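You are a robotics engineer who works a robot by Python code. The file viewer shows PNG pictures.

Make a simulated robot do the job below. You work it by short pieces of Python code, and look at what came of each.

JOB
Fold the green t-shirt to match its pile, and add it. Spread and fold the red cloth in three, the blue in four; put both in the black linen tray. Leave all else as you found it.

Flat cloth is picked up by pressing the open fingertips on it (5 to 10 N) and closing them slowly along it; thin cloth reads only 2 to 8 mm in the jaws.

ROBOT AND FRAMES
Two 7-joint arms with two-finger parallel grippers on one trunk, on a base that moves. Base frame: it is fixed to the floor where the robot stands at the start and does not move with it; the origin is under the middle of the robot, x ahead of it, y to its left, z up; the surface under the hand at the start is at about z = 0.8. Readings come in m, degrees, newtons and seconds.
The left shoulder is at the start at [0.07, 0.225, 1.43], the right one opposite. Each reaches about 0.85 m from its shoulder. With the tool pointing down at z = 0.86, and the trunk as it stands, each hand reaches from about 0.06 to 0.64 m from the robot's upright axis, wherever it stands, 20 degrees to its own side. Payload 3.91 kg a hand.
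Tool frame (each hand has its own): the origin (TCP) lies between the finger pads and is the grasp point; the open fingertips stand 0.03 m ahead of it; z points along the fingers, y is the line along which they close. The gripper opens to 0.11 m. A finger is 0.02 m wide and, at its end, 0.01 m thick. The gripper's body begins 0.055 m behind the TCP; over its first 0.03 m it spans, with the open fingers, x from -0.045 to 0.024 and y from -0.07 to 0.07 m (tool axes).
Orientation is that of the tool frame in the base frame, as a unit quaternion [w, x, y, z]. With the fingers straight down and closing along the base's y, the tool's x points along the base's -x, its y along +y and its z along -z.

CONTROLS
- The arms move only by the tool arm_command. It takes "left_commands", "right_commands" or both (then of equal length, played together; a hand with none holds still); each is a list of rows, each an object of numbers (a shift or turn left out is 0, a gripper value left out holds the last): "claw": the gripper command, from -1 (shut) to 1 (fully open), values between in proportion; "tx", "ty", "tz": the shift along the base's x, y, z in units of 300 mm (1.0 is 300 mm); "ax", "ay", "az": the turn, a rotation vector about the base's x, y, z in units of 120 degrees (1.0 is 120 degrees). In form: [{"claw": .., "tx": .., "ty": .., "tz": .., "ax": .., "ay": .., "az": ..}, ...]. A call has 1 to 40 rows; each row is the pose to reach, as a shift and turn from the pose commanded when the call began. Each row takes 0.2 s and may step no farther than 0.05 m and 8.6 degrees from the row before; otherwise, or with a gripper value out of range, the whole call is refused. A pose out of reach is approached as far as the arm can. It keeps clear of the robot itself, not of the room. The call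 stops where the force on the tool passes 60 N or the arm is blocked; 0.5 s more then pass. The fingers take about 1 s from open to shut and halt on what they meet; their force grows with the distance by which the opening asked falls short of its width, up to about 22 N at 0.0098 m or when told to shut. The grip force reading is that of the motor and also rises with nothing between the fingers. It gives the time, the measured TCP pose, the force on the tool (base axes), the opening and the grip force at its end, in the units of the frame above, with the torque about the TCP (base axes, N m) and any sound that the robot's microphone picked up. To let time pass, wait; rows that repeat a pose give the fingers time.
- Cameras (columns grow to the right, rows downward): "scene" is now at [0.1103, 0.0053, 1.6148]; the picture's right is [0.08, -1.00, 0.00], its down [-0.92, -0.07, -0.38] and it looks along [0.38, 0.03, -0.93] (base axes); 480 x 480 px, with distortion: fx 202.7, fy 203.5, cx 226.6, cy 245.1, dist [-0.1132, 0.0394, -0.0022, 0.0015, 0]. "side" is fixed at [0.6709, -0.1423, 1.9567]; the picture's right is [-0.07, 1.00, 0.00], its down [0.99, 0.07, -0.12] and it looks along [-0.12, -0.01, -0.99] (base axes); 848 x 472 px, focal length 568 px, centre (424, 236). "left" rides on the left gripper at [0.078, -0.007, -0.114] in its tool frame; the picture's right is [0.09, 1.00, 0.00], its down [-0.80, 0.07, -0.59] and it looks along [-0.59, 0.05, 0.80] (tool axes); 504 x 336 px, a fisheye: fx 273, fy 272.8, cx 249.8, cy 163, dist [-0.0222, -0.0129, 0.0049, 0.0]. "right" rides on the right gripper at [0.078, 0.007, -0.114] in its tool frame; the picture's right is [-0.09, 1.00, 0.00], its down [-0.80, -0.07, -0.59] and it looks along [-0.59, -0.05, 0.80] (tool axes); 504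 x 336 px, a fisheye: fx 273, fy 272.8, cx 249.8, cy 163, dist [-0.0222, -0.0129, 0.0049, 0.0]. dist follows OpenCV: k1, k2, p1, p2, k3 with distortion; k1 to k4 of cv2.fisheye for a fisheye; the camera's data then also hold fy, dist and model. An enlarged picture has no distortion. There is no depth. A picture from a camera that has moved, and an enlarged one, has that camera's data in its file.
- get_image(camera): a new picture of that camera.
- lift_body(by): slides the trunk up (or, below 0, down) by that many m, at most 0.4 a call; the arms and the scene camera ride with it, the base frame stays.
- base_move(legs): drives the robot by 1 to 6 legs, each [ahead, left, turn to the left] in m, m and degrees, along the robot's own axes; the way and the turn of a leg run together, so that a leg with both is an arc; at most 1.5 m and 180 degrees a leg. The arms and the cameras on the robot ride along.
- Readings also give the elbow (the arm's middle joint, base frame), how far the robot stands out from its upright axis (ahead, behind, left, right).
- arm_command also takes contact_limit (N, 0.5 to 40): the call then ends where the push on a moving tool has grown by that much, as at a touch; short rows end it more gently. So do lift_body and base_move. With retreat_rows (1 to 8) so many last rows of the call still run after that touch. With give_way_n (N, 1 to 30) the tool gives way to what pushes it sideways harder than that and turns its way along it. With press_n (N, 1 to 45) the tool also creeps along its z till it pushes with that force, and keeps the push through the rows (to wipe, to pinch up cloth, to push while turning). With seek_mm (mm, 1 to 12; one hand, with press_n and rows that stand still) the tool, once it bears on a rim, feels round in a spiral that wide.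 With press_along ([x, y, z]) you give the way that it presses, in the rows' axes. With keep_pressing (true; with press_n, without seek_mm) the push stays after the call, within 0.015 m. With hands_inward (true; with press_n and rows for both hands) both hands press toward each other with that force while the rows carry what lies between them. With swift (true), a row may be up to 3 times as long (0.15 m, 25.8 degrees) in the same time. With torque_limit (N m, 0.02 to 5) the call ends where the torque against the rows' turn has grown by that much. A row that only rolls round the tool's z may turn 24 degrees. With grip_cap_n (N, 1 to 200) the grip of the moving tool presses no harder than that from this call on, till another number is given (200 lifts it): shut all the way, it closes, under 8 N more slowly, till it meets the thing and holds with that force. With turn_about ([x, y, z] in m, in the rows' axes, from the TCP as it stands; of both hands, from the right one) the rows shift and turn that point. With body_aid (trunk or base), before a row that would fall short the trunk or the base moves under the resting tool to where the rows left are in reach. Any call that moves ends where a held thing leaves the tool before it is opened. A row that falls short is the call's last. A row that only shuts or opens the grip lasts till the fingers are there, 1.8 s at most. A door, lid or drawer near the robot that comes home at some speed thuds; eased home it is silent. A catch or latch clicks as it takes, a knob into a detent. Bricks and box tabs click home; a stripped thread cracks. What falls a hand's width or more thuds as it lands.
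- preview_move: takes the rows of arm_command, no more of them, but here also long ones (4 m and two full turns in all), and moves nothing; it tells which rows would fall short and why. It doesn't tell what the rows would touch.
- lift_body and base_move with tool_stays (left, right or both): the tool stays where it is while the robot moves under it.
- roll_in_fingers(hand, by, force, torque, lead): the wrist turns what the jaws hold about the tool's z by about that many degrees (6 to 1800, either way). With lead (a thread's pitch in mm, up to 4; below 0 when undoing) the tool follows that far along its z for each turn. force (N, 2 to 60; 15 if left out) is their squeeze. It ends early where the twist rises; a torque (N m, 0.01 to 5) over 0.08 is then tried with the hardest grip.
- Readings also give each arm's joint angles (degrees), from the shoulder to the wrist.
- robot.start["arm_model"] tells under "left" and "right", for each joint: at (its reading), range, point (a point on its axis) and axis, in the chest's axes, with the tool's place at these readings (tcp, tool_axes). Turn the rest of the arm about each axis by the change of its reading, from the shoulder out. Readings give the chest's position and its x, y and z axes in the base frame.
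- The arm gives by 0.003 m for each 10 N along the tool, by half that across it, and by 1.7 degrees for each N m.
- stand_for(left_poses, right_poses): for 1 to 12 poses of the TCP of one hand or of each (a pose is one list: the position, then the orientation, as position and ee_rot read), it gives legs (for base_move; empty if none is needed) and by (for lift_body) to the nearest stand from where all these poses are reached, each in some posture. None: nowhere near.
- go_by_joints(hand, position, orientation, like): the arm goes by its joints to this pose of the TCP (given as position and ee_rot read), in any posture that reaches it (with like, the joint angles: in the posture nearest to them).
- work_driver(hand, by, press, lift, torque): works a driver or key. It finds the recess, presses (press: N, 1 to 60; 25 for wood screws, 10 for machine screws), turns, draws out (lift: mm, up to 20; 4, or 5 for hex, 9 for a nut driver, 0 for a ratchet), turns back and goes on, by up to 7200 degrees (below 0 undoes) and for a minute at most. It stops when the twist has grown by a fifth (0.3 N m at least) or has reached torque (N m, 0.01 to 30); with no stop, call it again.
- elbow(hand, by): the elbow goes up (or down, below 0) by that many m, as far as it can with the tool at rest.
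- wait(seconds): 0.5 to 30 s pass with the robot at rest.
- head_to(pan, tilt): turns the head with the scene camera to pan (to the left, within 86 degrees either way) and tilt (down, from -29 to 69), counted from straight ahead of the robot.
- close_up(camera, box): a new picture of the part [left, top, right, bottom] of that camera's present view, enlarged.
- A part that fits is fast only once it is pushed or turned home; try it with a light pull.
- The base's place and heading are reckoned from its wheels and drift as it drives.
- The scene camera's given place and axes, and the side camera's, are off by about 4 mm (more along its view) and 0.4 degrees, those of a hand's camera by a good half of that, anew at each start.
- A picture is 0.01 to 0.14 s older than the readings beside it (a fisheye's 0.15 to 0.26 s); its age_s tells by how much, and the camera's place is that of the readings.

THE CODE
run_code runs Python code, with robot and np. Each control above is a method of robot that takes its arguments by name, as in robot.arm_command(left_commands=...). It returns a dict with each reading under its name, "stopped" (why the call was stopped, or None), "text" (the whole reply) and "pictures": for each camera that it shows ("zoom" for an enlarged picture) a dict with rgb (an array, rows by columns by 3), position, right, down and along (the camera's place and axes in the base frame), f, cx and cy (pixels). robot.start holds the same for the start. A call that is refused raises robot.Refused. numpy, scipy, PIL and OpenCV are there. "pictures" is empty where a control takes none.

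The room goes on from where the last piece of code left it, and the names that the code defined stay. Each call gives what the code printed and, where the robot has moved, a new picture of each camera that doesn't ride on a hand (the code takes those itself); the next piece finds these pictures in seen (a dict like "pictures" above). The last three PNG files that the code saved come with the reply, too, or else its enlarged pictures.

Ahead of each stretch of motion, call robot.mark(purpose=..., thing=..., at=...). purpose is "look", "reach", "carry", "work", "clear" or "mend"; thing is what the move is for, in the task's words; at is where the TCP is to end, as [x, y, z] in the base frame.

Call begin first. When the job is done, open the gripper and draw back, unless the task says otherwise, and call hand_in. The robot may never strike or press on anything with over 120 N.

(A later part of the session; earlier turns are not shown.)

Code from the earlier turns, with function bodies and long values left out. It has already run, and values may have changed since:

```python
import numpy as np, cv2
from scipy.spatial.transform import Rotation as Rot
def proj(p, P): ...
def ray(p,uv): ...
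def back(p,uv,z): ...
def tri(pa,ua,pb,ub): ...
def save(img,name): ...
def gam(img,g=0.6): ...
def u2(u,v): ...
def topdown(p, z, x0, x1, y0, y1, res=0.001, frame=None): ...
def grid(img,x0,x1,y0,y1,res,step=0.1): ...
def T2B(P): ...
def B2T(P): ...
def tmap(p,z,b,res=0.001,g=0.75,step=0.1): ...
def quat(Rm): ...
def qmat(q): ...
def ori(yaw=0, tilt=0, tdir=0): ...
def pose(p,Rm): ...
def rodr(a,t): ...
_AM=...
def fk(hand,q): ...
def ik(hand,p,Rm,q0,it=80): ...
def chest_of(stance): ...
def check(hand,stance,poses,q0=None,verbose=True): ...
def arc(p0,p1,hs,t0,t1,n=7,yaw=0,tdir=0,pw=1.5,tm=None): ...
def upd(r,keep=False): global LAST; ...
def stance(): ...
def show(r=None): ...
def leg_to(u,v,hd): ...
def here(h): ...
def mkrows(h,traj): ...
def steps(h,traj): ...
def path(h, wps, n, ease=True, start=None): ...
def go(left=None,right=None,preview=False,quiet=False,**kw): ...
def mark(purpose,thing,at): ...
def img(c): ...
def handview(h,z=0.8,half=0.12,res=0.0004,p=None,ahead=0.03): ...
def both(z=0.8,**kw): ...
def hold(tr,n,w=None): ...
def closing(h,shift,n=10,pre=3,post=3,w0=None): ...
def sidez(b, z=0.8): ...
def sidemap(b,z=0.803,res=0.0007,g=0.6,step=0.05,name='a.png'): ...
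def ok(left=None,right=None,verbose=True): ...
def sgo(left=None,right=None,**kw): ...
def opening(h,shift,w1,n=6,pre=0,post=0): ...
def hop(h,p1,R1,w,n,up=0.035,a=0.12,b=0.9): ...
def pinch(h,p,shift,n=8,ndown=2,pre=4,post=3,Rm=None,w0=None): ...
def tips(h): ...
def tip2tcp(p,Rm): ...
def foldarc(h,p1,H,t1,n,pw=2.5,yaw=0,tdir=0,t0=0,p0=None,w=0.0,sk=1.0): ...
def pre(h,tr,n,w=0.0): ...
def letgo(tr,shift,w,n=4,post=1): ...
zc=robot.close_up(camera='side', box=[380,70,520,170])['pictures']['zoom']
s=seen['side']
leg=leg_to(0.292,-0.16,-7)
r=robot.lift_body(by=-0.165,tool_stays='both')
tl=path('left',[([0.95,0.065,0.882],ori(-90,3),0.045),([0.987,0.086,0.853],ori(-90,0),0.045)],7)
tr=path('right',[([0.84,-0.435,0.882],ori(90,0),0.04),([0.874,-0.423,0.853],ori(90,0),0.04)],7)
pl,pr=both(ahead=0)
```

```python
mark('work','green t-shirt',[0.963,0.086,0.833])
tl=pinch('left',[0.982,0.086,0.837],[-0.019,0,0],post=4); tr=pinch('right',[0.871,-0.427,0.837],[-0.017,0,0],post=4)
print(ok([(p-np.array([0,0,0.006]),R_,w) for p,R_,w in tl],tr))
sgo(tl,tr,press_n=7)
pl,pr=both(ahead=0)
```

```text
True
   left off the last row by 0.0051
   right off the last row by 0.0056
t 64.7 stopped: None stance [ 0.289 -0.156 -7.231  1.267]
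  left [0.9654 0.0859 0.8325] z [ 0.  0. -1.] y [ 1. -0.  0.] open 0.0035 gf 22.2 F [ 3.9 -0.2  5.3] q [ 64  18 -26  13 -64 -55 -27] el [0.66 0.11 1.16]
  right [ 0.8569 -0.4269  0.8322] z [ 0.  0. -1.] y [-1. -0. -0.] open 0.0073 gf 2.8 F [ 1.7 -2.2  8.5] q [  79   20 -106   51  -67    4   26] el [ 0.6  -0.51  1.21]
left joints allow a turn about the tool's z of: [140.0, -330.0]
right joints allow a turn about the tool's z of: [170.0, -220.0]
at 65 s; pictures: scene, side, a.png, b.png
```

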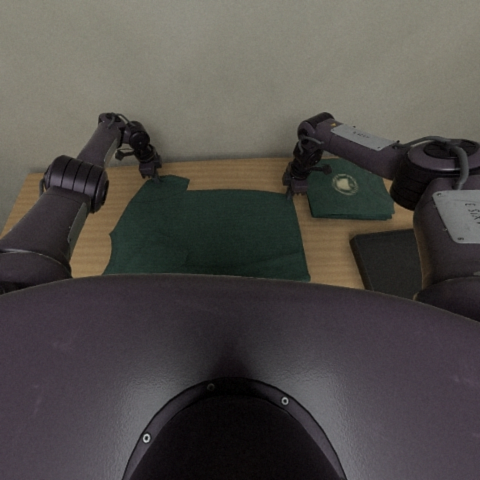

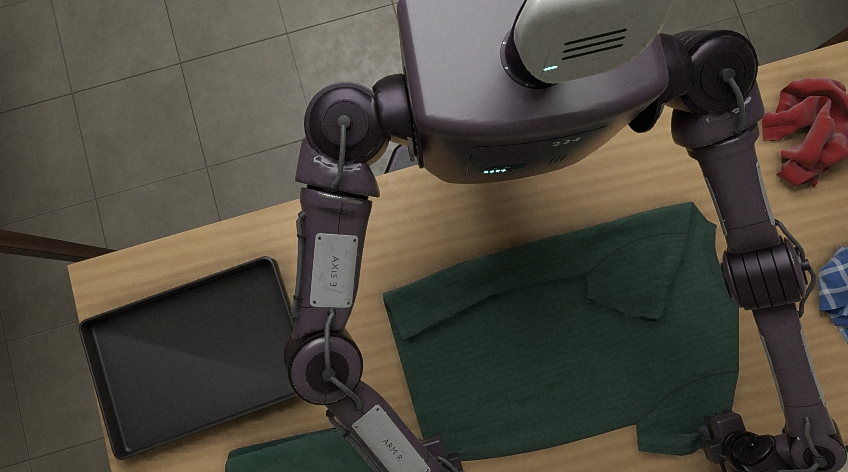

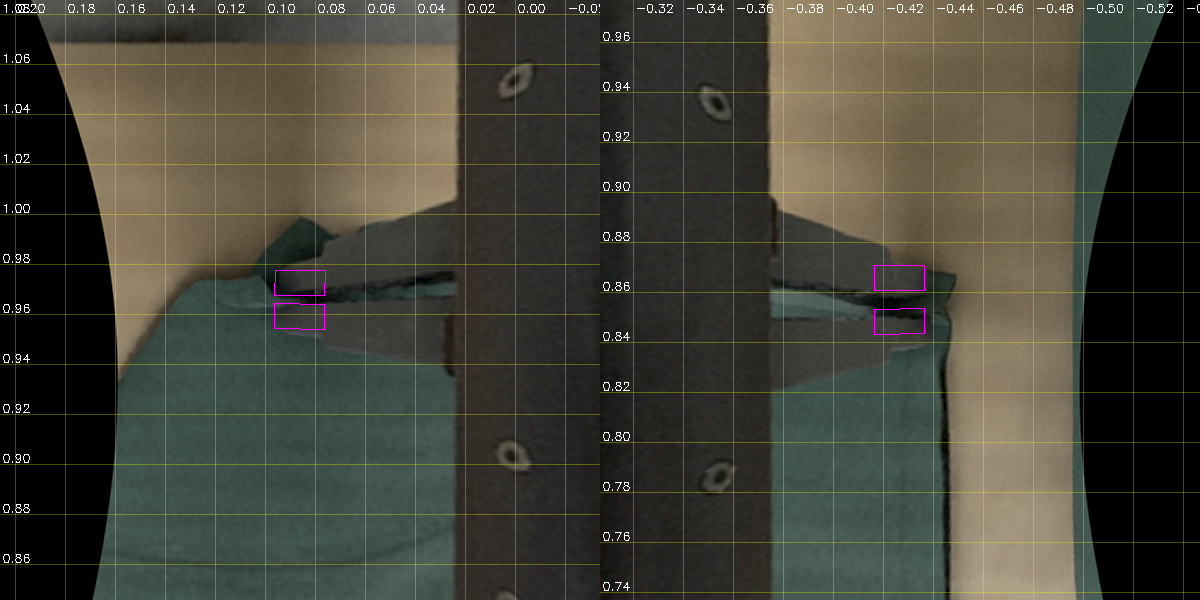

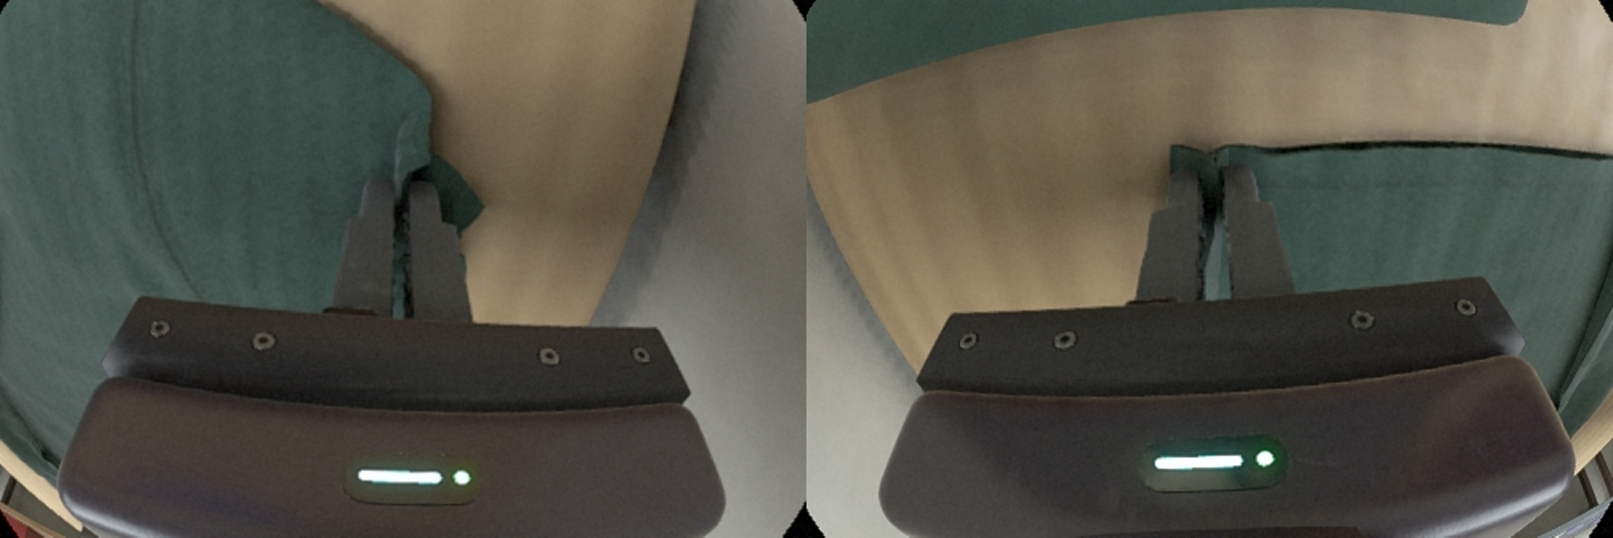

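```python
mark('work','green t-shirt',[0.645,0.086,0.855])
tl=pre('left',foldarc('left',[0.662,0.088,0.83],0.11,32,17,yaw=-90,pw=1.2),1)
tr=pre('right',foldarc('right',[0.752,-0.429,0.826],0.03,32,17,yaw=90,pw=1.2),1)
sgo(tl,tr)
sidemap((0.35,1.1,-0.55,0.35),name='c.png'); pl,pr=both(ahead=0)
```

```text
right off the last row by 0.0035
t 70.0 stopped: None stance [ 0.289 -0.155 -7.231  1.265]
  left [0.6447 0.0883 0.8529] z [ 0.53 -0.01 -0.85] y [0.85 0.   0.53] open 0.0035 gf 21.6 F [-2.  -0.5 -0.4] q [  45   89 -105  135    2  -50    5] el [0.44 0.35 1.24]
  right [ 0.7342 -0.4292  0.8485] z [ 0.53 -0.   -0.85] y [-0.85  0.   -0.53] open 0.0042 gf 22.3 F [-0.6 -1.4  0.2] q [  73   60 -110  113  -30  -39   26] el [ 0.45 -0.66  1.21]
left joints allow a turn about the tool's z of: [170.0, -160.0]
right joints allow a turn about the tool's z of: [160.0, -210.0]
at 70 s; pictures: scene, side, c.png, a.png, b.png
```

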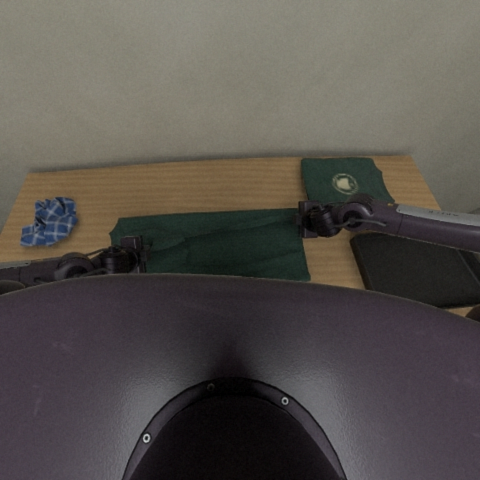

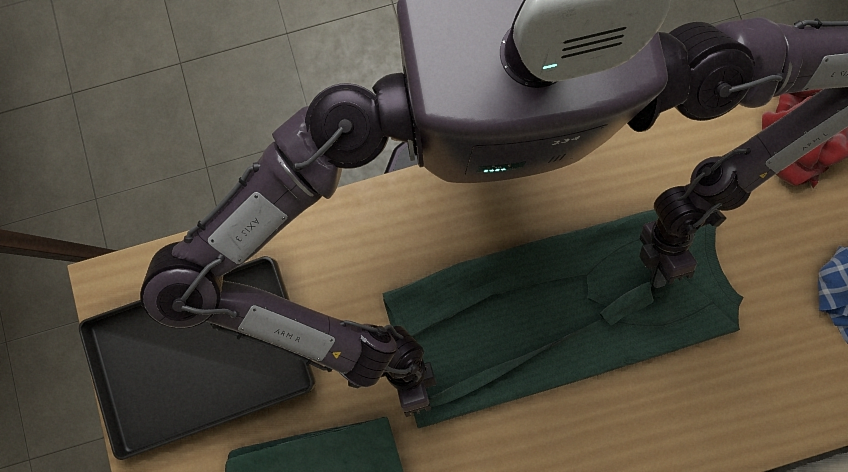

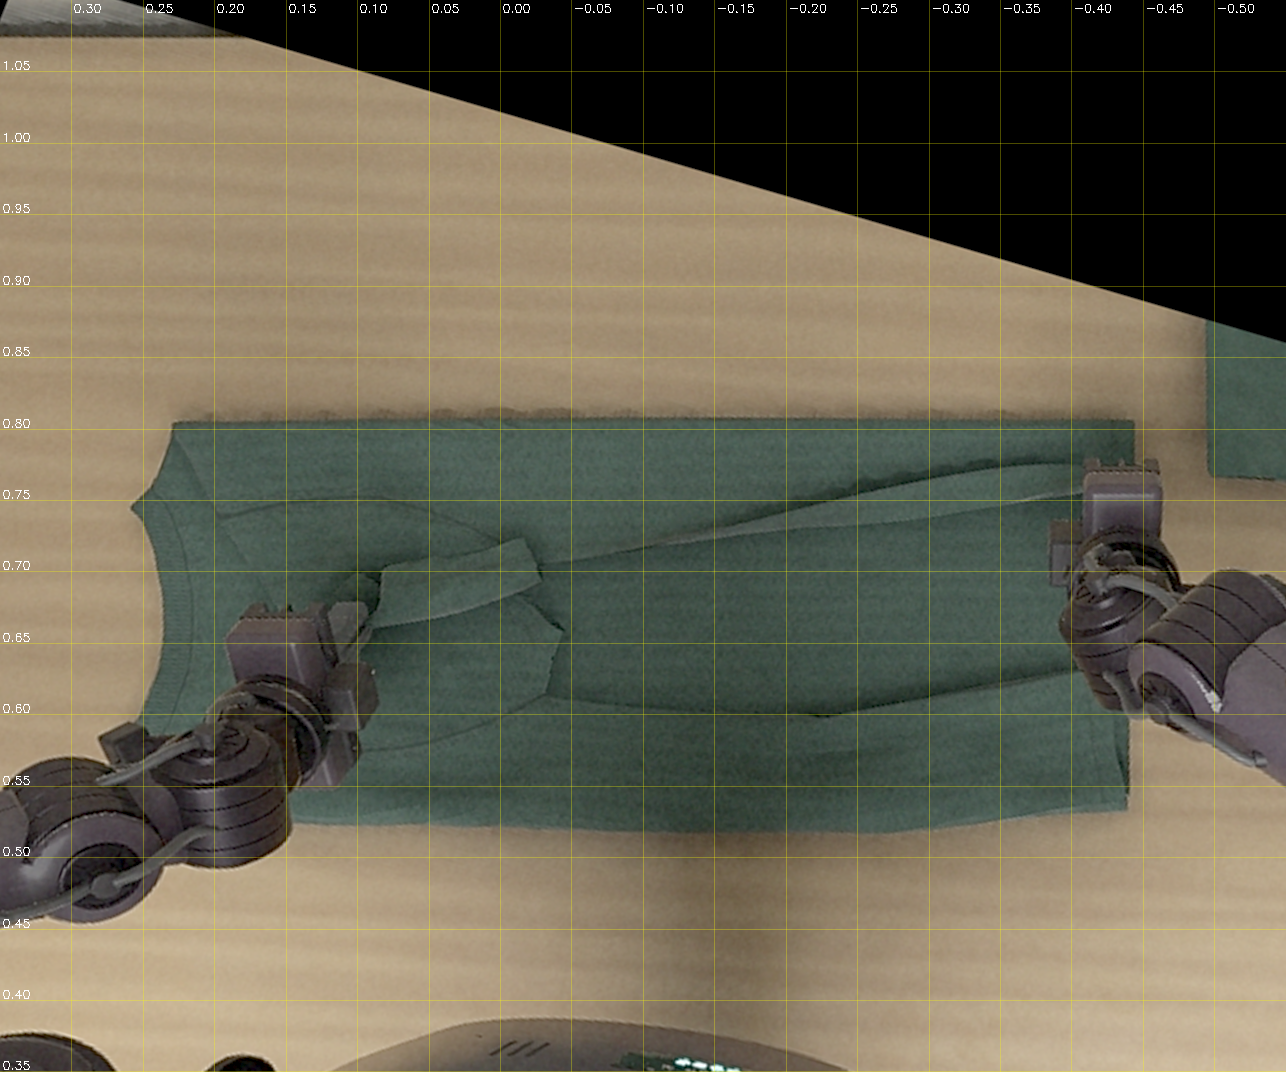

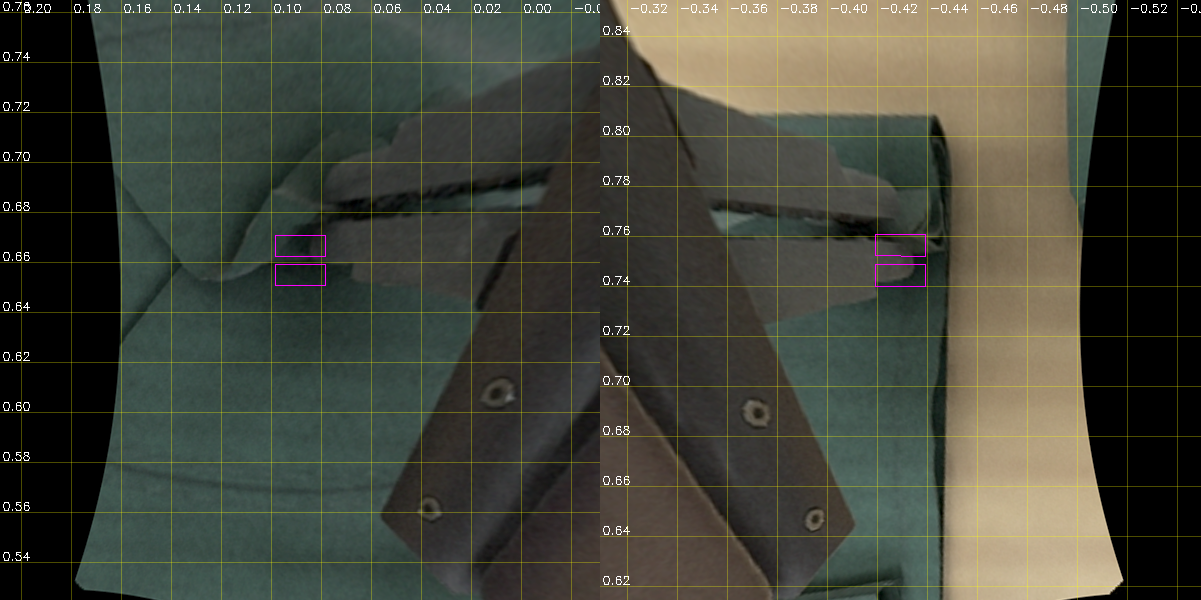

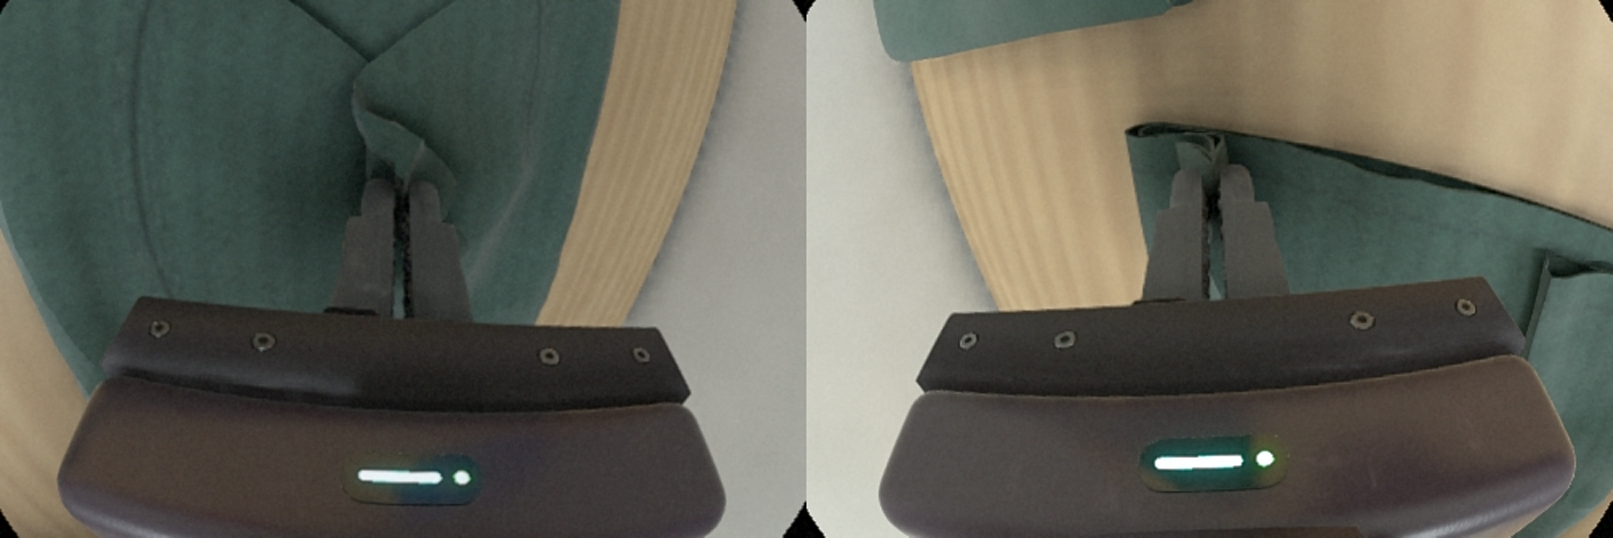

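```python
mark('work','green t-shirt',[0.58,0.07,0.88])
def tp(p,yaw,t,w,tdir=0):
    Rm=ori(yaw,t,tdir); return (tip2tcp(p,Rm),Rm,w)
tl=path('left',[tp([0.655,0.088,0.828],-90,32,0)],2); tr=path('right',[tp([0.745,-0.429,0.825],90,32,0)],2)
tl=letgo(tl,[-0.018,0,0.004],0.045,n=3,post=2); tr=letgo(tr,[-0.02,0,0.004],0.045,n=3,post=2)
tl+=path('left',[tp([0.655,0.08,0.832],-90,8,0.06),tp([0.66,0.072,0.820],-90,-4,0.06)],6,start=tl[-1])
tr+=path('right',[tp([0.73,-0.422,0.83],90,8,0.06),tp([0.735,-0.417,0.822],90,-6,0.06)],6,start=tr[-1])
tl+=path('left',[tp([0.62,0.068,0.819],-90,-5,0.06),tp([0.578,0.068,0.823],-90,-6,0.06),tp([0.565,0.08,0.875],-90,0,0.06)],9,start=tl[-1])
tr+=path('right',[tp([0.70,-0.417,0.82],90,-8,0.06),tp([0.665,-0.417,0.821],90,-9,0.06),tp([0.65,-0.40,0.875],90,0,0.06)],9,start=tr[-1])
if ok(tl,tr):
    go(tl,tr)
    sidemap((0.35,1.1,-0.55,0.35),name='c.png'); pl,pr=both(ahead=0)
```

```text
left off the last row by 0.0039
t 75.6 stopped: None stance [ 0.289 -0.156 -7.231  1.266]
  left [0.5631 0.0798 0.9016] z [-0.01  0.   -1.  ] y [ 1.    0.   -0.01] open 0.0605 gf 0.1 F [ 1.9 -0.6 -0.8] q [ 58  83 -86 142 -75 -24  62] el [0.47 0.34 1.24]
  right [ 0.6505 -0.3997  0.9053] z [-0.  0. -1.] y [-1.  0.  0.] open 0.0602 gf 0.0 F [ 1.4  0.3 -0.3] q [  86   51 -105  117  -74  -10   58] el [ 0.51 -0.64  1.25]
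left joints allow a turn about the tool's z of: [230.0, -110.0]
right joints allow a turn about the tool's z of: [110.0, -240.0]
at 76 s; pictures: scene, side, c.png, a.png, b.png
```

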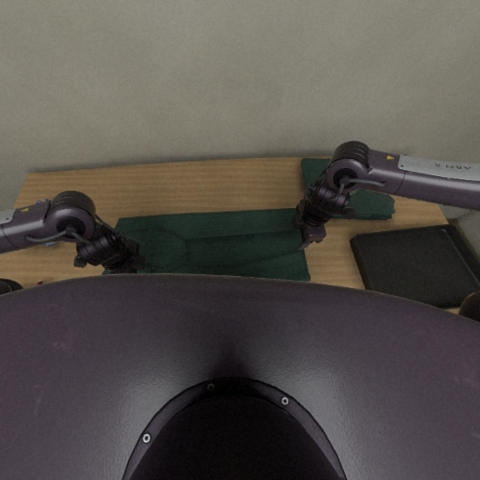

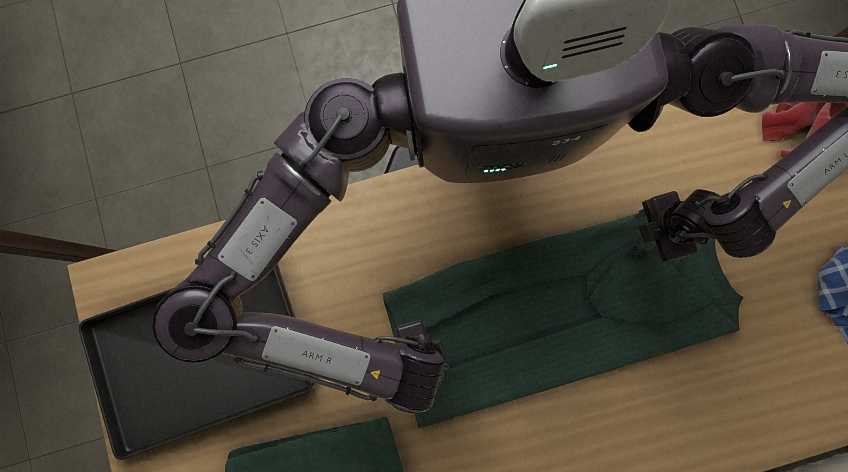

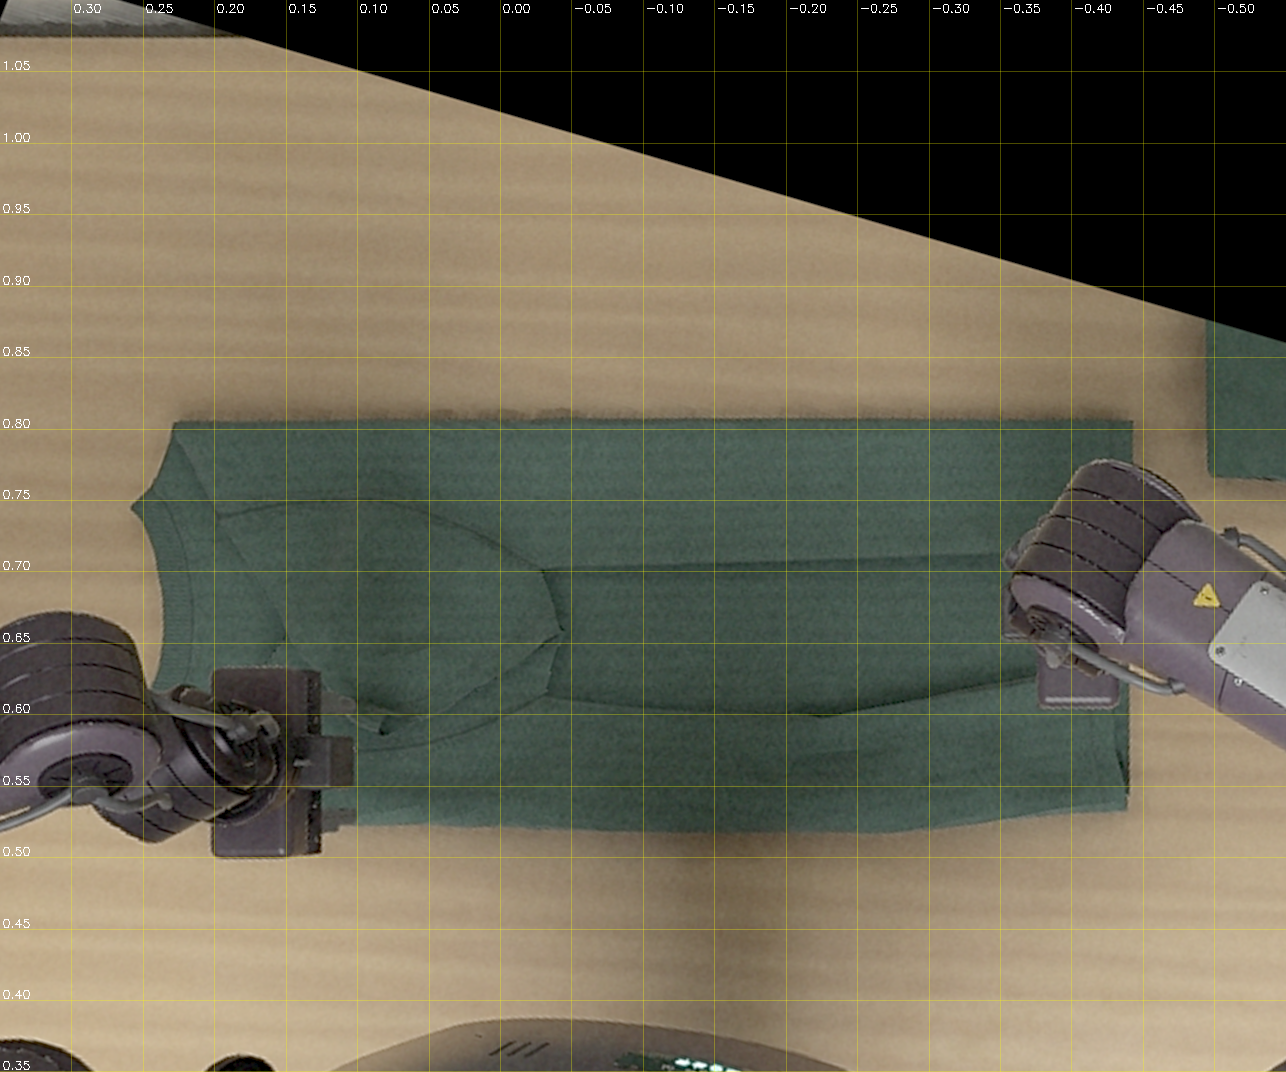

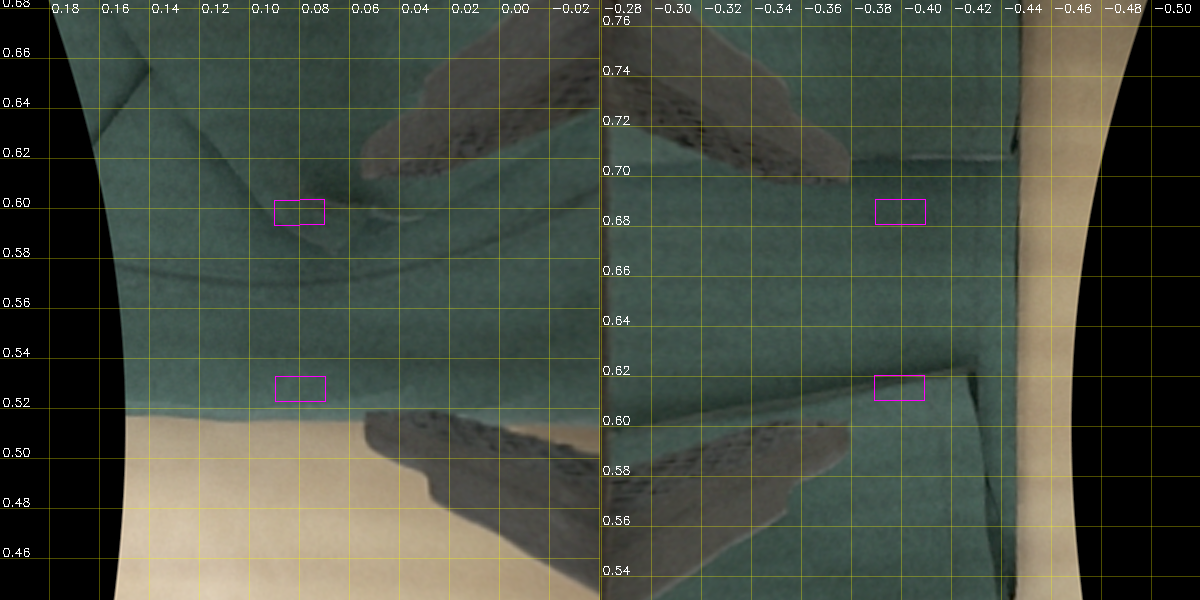

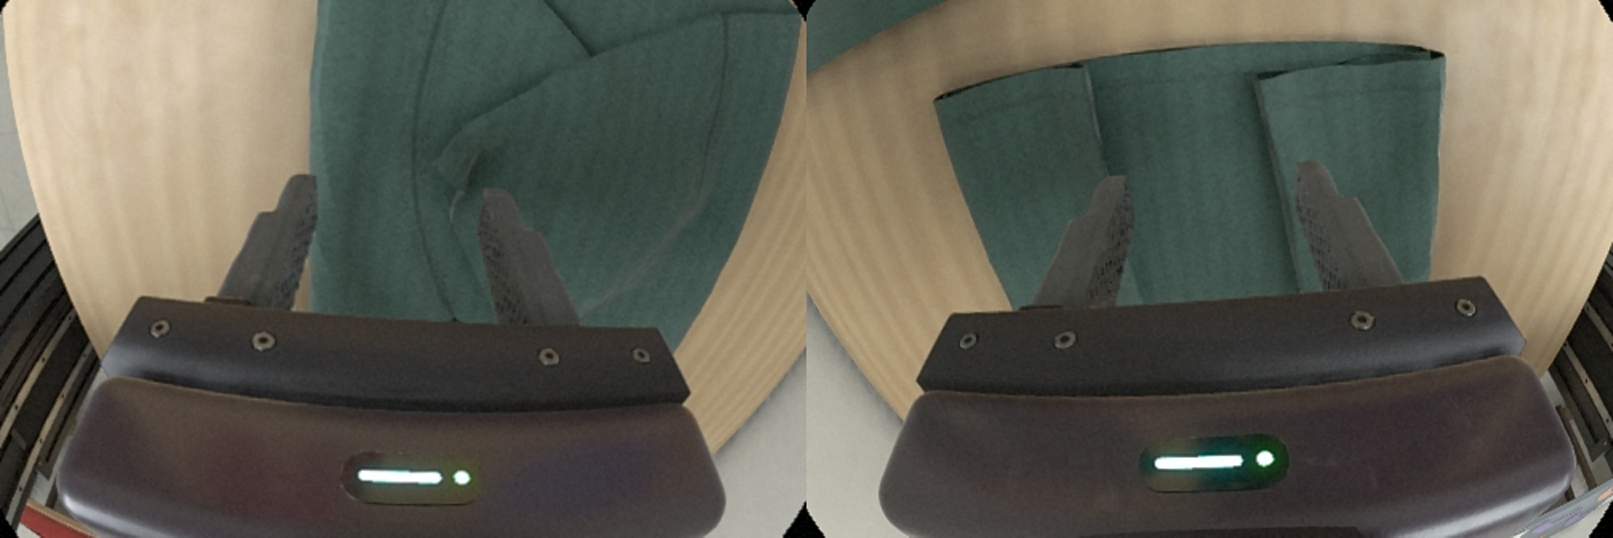

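```python
import time
def segd(a,b,c,d):
    t=np.linspace(0,1,12)[:,None]; P=a+(b-a)*t; Q=c+(d-c)*t
    return np.min(np.linalg.norm(P[:,None]-Q[None],axis=2))
def caps(hand,q):
    p,Rm,pts,_=fk(hand,q)
    cam=p+Rm@np.array([0.078,0,-0.114])
    return [(pts[1],pts[3],0.05),(pts[3],pts[5],0.042),(pts[5],p-Rm[:,2]*0.09,0.055),(p-Rm[:,2]*0.075-Rm[:,1]*0.04,p-Rm[:,2]*0.075+Rm[:,1]*0.04,0.035),(cam,cam,0.022)]
def trunkd(cp):
    d=9
    for a,b_,r_ in cp[1:]:
        t=np.linspace(0,1,10)[:,None]; P=a+(b_-a)*t
        for c,hs in (([0.0,0,-0.09],[0.13,0.13,0.14]),([-0.11,0,-0.6],[0.065,0.08,0.6])):
            e=np.maximum(np.abs(P-c)-hs,0); d=min(d,np.linalg.norm(e,axis=1).min()-r_)
    return d
SEEDS=[[60,45,-85,80,-70,-20,30],[20,45,-45,100,-40,-50,0],[20,10,-10,80,-10,-90,0],[70,70,-95,110,-60,-25,40]]
def sols(hand,st,p,Rm):
    c,C=chest_of(st); out=[]
    pp=C.T@(T2B(p)-c); RR=C.T@Rm
    w=pp-0.19*RR[:,2]; sh=_AM[hand]['pt'][1]
    if np.linalg.norm(w-sh)>0.655: return out
    for s in SEEDS:
        s=np.array(s,float)
        _,R1,_,_=fk(hand,s); 
        best=min(range(-160,161,40),key=lambda a:Rot.from_matrix(fk(hand,np.r_[s[:6],a])[1]@RR.T).magnitude()); s[6]=best
        q,e,_=ik(hand,pp,RR,s,40)
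        if e<0.002: out.append(q)
    return out
def pairscore(st,Lp,Rp):
    a=sols('left',st,*Lp); 
    if not a: return -1
    b_=sols('right',st,*Rp)
    if not b_: return -2
    best=-0.5
    for qa in a:
        ca=caps('left',qa); ta=trunkd(ca)
        for qb in b_:
            cb=caps('right',qb)
            d=min(segd(x[0],x[1],y[0],y[1])-x[2]-y[2] for x in ca for y in cb)
            best=max(best,min(d,ta,trunkd(cb)))
    return best
t0=time.time()
UF,UN=0.782,0.543
for (u,hd,z) in ((0.2,-20,1.35),(0.2,-20,1.42),(0.2,-35,1.38),(0.14,-25,1.35)):
    print(u,hd,z)
    for name,zz,lean in (('low',0.833,0),('top',1.08,0),('end',0.855,25)):
        row=[]
        for dv in (-0.15,-0.05,0.05,0.15,0.25,0.35):
            row.append(pairscore((u,dv,hd,z),([UF,0,zz],ori(0,lean,90)),([UN,0,zz],ori(0,lean,90))))
        print('  ',name,np.round(row,2))
print(time.time()-t0)
```

```text
0.2 -20 1.35
   low [-2.   -2.    0.08 -1.   -1.   -1.  ]
   top [-2.   -2.   -2.    0.08 -1.   -1.  ]
   end [-2.    0.08  0.08 -1.   -1.   -1.  ]
0.2 -20 1.42
   low [-2.   -2.    0.08 -1.   -1.   -1.  ]
   top [-2.   -2.    0.08  0.08 -1.   -1.  ]
   end [-2.    0.08 -1.   -1.   -1.   -1.  ]
0.2 -35 1.38
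   low [-2.   -2.   -2.    0.08 -1.   -1.  ]
   top [-2.   -2.   -2.    0.08  0.08 -1.  ]
   end [-2.   -2.    0.08  0.08 -1.   -1.  ]
0.14 -25 1.35
   low [-2 -2 -2 -1 -1 -1]
   top [-2.   -2.   -2.    0.07 -1.   -1.  ]
   end [-2 -2 -1 -1 -1 -1]
2.8116347789764404
at 76 s; pictures: none, as the robot has not moved
```

```python
dvs=np.arange(-0.2,0.41,0.05); print(dvs)
for (u,hd,z) in ((0.28,0,1.3),(0.28,-10,1.3),(0.28,-20,1.27),(0.28,-20,1.35),(0.28,-20,1.42),(0.26,-35,1.3),(0.26,-35,1.38)):
    print(u,hd,z)
    for name,zz,lean in (('low',0.833,0),('top',1.07,0),('end',0.855,25)):
        row=[pairscore((u,dv,hd,z),([UF,0,zz],ori(0,lean,90)),([UN,0,zz],ori(0,lean,90))) for dv in dvs]
        print('  ',name,' '.join('%5.2f'%x for x in row))
```

```text
[-0.2  -0.15 -0.1  -0.05 -0.    0.05  0.1   0.15  0.2   0.25  0.3   0.35
  0.4 ]
0.28 0 1.3
   low -2.00 -2.00  0.02  0.02  0.02 -1.00 -1.00 -1.00 -1.00 -1.00 -1.00 -1.00 -1.00
   top -2.00 -2.00 -2.00 -2.00 -2.00 -2.00 -1.00 -1.00 -1.00 -1.00 -1.00 -1.00 -1.00
   end  0.08  0.08  0.08  0.05 -1.00 -1.00 -1.00 -1.00 -1.00 -1.00 -1.00 -1.00 -1.00
0.28 -10 1.3
   low -2.00 -2.00  0.02  0.02  0.02  0.08  0.08 -1.00 -1.00 -1.00 -1.00 -1.00 -1.00
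   top -2.00 -2.00 -2.00 -2.00 -2.00 -2.00 -2.00 -2.00 -1.00 -1.00 -1.00 -1.00 -1.00
   end -2.00  0.07  0.08  0.08  0.07  0.08 -1.00 -1.00 -1.00 -1.00 -1.00 -1.00 -1.00
0.28 -20 1.27
   low -2.00 -2.00 -2.00  0.01  0.01  0.08  0.08  0.08  0.08 -1.00 -1.00 -1.00 -1.00
   top -1.00 -2.00 -2.00 -2.00 -1.00 -1.00 -1.00 -1.00 -1.00 -1.00 -1.00 -1.00 -1.00
   end -2.00 -2.00  0.06 -1.00 -1.00 -1.00 -1.00 -1.00 -1.00 -1.00 -1.00 -1.00 -1.00
0.28 -20 1.35
   low -2.00 -2.00 -2.00  0.03  0.08  0.08  0.08  0.08 -1.00 -1.00 -1.00 -1.00 -1.00
   top -2.00 -2.00 -2.00 -2.00 -1.00 -1.00 -1.00 -1.00 -1.00 -1.00 -1.00 -1.00 -1.00
   end -2.00 -2.00  0.08  0.08  0.08  0.08  0.08 -1.00 -1.00 -1.00 -1.00 -1.00 -1.00
0.28 -20 1.42
   low -2.00 -2.00 -2.00  0.04  0.08  0.08  0.08  0.08 -1.00 -1.00 -1.00 -1.00 -1.00
   top -2.00 -2.00 -2.00 -2.00 -2.00 -2.00 -2.00  0.07  0.08 -1.00 -1.00 -1.00 -1.00
   end -2.00 -2.00  0.08  0.08  0.08  0.08 -1.00 -1.00 -1.00 -1.00 -1.00 -1.00 -1.00
0.26 -35 1.3
   low -2.00 -2.00 -2.00 -2.00 -2.00  0.02  0.08  0.08  0.08  0.08  0.08 -1.00 -1.00
   top -2.00 -2.00 -1.00 -2.00 -1.00 -1.00 -1.00 -1.00 -1.00 -1.00 -1.00 -1.00 -1.00
   end -2.00 -2.00 -2.00  0.05 -1.00 -1.00 -1.00  0.08  0.08 -1.00 -1.00 -1.00 -1.00
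0.26 -35 1.38
   low -2.00 -2.00 -2.00 -2.00 -2.00  0.05  0.08  0.08  0.08  0.08 -1.00 -1.00 -1.00
   top -2.00 -2.00 -2.00 -2.00 -2.00 -1.00 -1.00 -1.00 -1.00 -1.00  0.08 -1.00 -1.00
   end -2.00 -2.00 -2.00 -2.00  0.08  0.08  0.08  0.08 -1.00 -1.00 -1.00 -1.00 -1.00
at 76 s; pictures: none, as the robot has not moved
```

```python
SEEDS=[[60,45,-85,80,-70,-20,30],[20,45,-45,100,-40,-50,0],[20,10,-10,80,-10,-90,0],[70,70,-95,110,-60,-25,40],[50,20,-20,50,20,-90,0],[80,60,-110,90,-70,10,0],[10,30,10,110,-60,-70,0]]
dvs=np.arange(-0.1,0.36,0.05); print(dvs)
for (u,hd,z) in ((0.265,-28,1.33),(0.265,-28,1.38)):
    print(u,hd,z)
    for name,zz,lean in (('low',0.833,0),('top',1.0,0),('top15',1.0,15),('end',0.855,20),('brush',0.85,-8)):
        row=[pairscore((u,dv,hd,z),([UF,0,zz],ori(0,lean,90)),([UN,0,zz],ori(0,lean,90))) for dv in dvs]
        print('  %6s'%name,' '.join('%5.2f'%x for x in row))
mark('reach','green t-shirt',[0.778,0.197,0.833])
r=robot.lift_body(by=0.10); upd(r)
leg=leg_to(0.262,0.255,-28); print(leg)
r=robot.base_move(legs=[leg]); upd(r); show()
```

```text
[-0.1  -0.05  0.    0.05  0.1   0.15  0.2   0.25  0.3   0.35]
0.265 -28 1.33
     low -2.00 -2.00  0.03  0.08  0.08  0.08  0.08 -1.00 -1.00 -1.00
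     top -2.00 -2.00 -2.00 -1.00 -1.00 -1.00  0.08  0.08 -1.00 -1.00
   top15 -2.00 -1.00 -1.00 -1.00 -1.00 -1.00 -1.00 -1.00 -1.00 -1.00
     end -2.00  0.08  0.08  0.08  0.08  0.08 -1.00 -1.00 -1.00 -1.00
   brush -2.00 -2.00  0.02  0.03  0.08  0.08  0.08  0.08 -1.00 -1.00
0.265 -28 1.38
     low -2.00 -2.00  0.04  0.08  0.08  0.08  0.08 -1.00 -1.00 -1.00
     top -2.00 -2.00 -0.01  0.06  0.08  0.08  0.08  0.08 -1.00 -1.00
   top15 -2.00 -2.00 -1.00 -1.00 -1.00 -1.00  0.08 -1.00 -1.00 -1.00
     end -2.00  0.08  0.08  0.08  0.08  0.08 -1.00 -1.00 -1.00 -1.00
   brush -2.00 -2.00  0.03  0.04  0.08  0.08  0.08  0.08 -1.00 -1.00
[-0.15092744125214558, 0.385157598047933, -20.768559088758195]
t 79.8 stopped: None stance [  0.265   0.241 -28.431   1.365]
  left [0.6092 0.366  1.001 ] z [-0. -0. -1.] y [ 0.93 -0.36 -0.  ] open 0.0605 gf 0.2 F [ 1.  -1.2  0.3] q [ 62  83 -91 142 -74 -24  63] el [0.62 0.64 1.34]
  right [ 0.5157 -0.1131  1.0051] z [-0.  0. -1.] y [-0.93  0.37  0.  ] open 0.0602 gf 0.0 F [1.  0.2 0.3] q [  87   51 -106  117  -74  -10   58] el [ 0.29 -0.28  1.35]
at 80 s; pictures: scene, side
```

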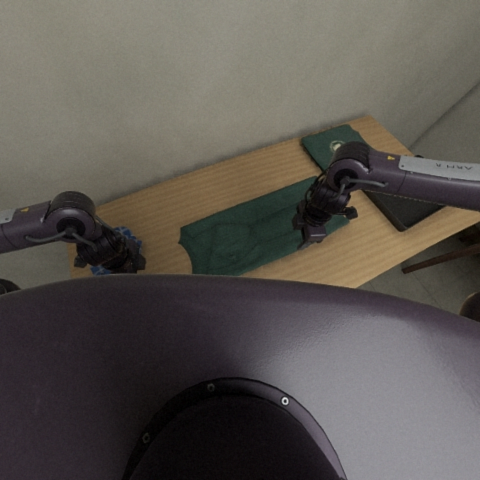

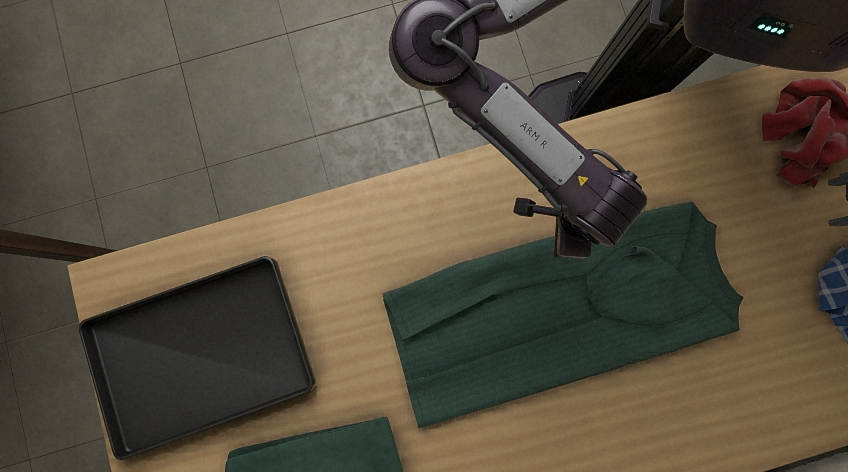

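```python
mark('reach','green t-shirt',[0.778,0.197,0.833])
tl=path('left',[([0.71,0.28,0.95],ori(-55),0.055),([0.772,0.205,0.89],ori(-10),0.048),([0.778,0.197,0.86],ori(0),0.045)],20)
tr=path('right',[([0.53,0.05,0.95],ori(35),0.055),([0.543,0.18,0.89],ori(6),0.048),([0.545,0.197,0.86],ori(0),0.045)],20)
print(steps('left',tl),steps('right',tr))
if ok(tl,tr):
    go(tl,tr); pl,pr=both()
```

```text
(np.float64(0.0187), np.float64(7.13)) (np.float64(0.023), np.float64(4.44))
t 85.0 stopped: None stance [  0.265   0.241 -28.431   1.365]
  left [0.7786 0.1954 0.8611] z [-0.  0. -1.] y [-0.  1.  0.] open 0.0448 gf 0.0 F [ 2.1 -0.3  0.6] q [ 56  38 -83  78 -69 -23 153] el [0.7  0.45 1.23]
  right [0.5443 0.1958 0.8599] z [ 0. -0. -1.] y [-0.  1. -0.] open 0.0441 gf 0.0 F [ 0.6 -0.1  1.6] q [  63   -7 -113   85  -68  -25  154] el [ 0.48 -0.07  1.22]
left joints allow a turn about the tool's z of: [350.0, -20.0]
right joints allow a turn about the tool's z of: [30.0, -110.0]
at 85 s; pictures: scene, side, a.png, b.png
```

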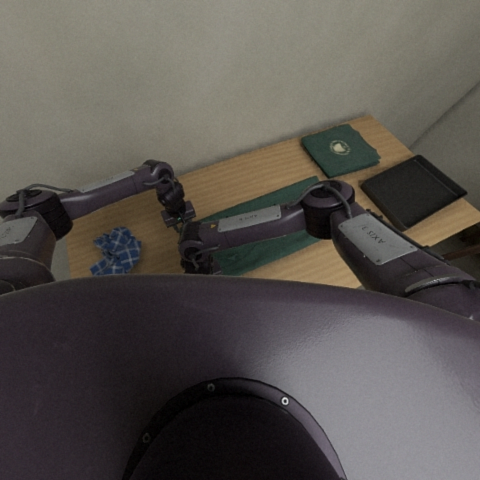

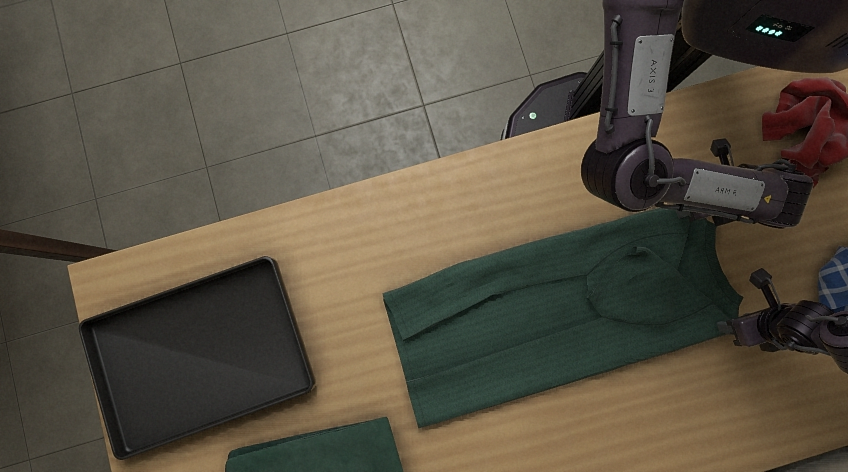

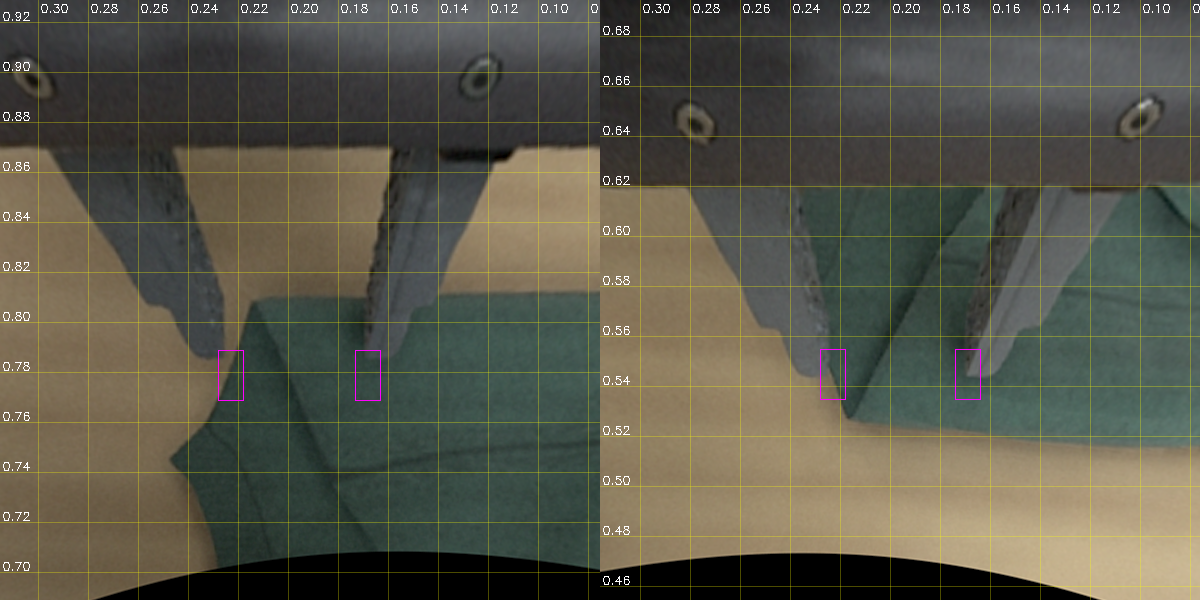

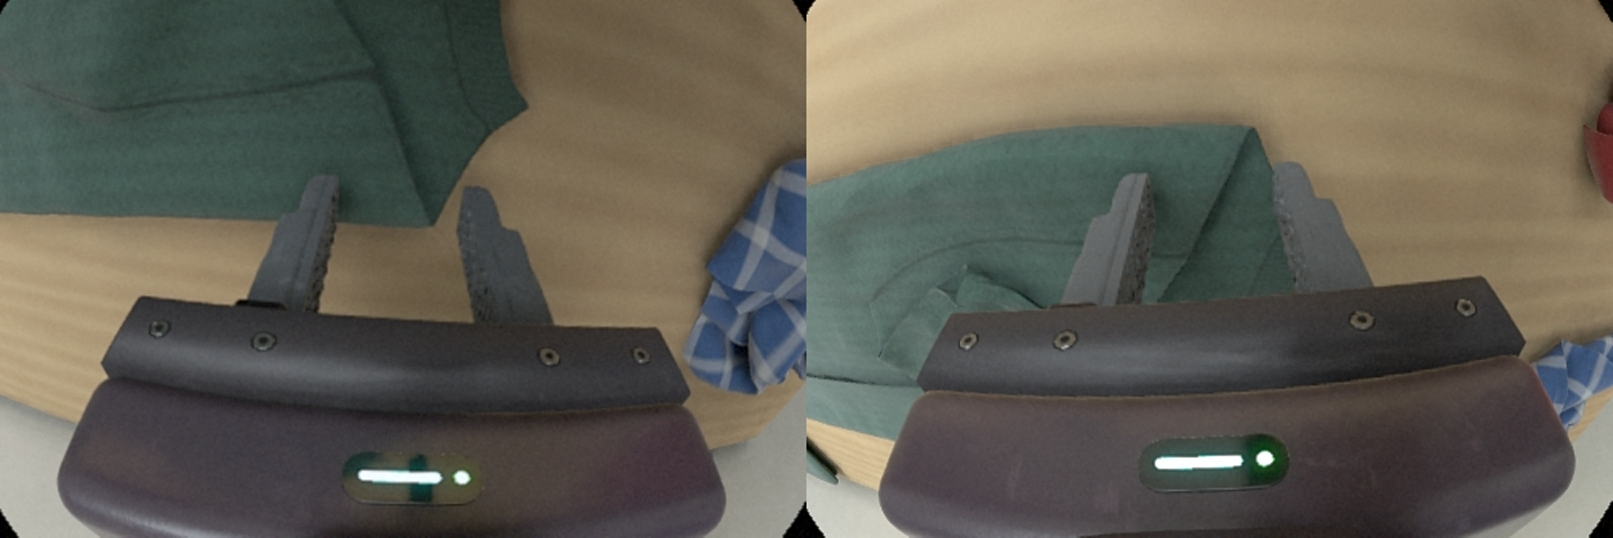

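```python
def lift_path(h,p0,dv,H,n,lean=0):
    p0=np.array(p0,float); out=[]
    for s in np.linspace(0,1,n+1)[1:]:
        e=0.5*s+0.5*(1-np.cos(np.pi*s))/2
        out.append((p0+np.array([0,dv*e**1.35,H*e]),ori(0,lean*e,90),0.0))
    return out
a=path('left',[([0.785,0.168,0.834],None,None)],3)+lift_path('left',[0.785,0.168,0.834],-0.125,0.175,10)
b_=path('right',[([0.545,0.168,0.834],None,None)],3)+lift_path('right',[0.545,0.168,0.834],-0.125,0.175,10)
print(ok(a,b_))
mark('work','green t-shirt',[0.785,0.168,0.834])
tl=pinch('left',[0.785,0.187,0.840],[0,-0.018,0],ndown=3,pre=4,post=4); tr=pinch('right',[0.545,0.187,0.840],[0,-0.018,0],ndown=3,pre=4,post=4)
sgo(tl,tr,press_n=7)
pl,pr=both()
```

```text
True
   left off the last row by 0.0061
   right off the last row by 0.0055
t 89.0 stopped: None stance [  0.265   0.241 -28.431   1.365]
  left [0.7853 0.1677 0.8341] z [-0. -0. -1.] y [-0.01  1.   -0.  ] open 0.0028 gf 16.4 F [0.8 2.1 8.1] q [ 55  31 -84  67 -65 -22 149] el [0.69 0.42 1.21]
  right [0.5447 0.1694 0.8345] z [ 0. -0. -1.] y [-0.  1. -0.] open 0.0028 gf 14.9 F [-0.9  2.1  6.4] q [  62   -3 -115   83  -63  -26  148] el [ 0.47 -0.08  1.22]
left joints allow a turn about the tool's z of: [350.0, -180.0]
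right joints allow a turn about the tool's z of: [200.0, -120.0]
at 89 s; pictures: scene, side, a.png, b.png
```

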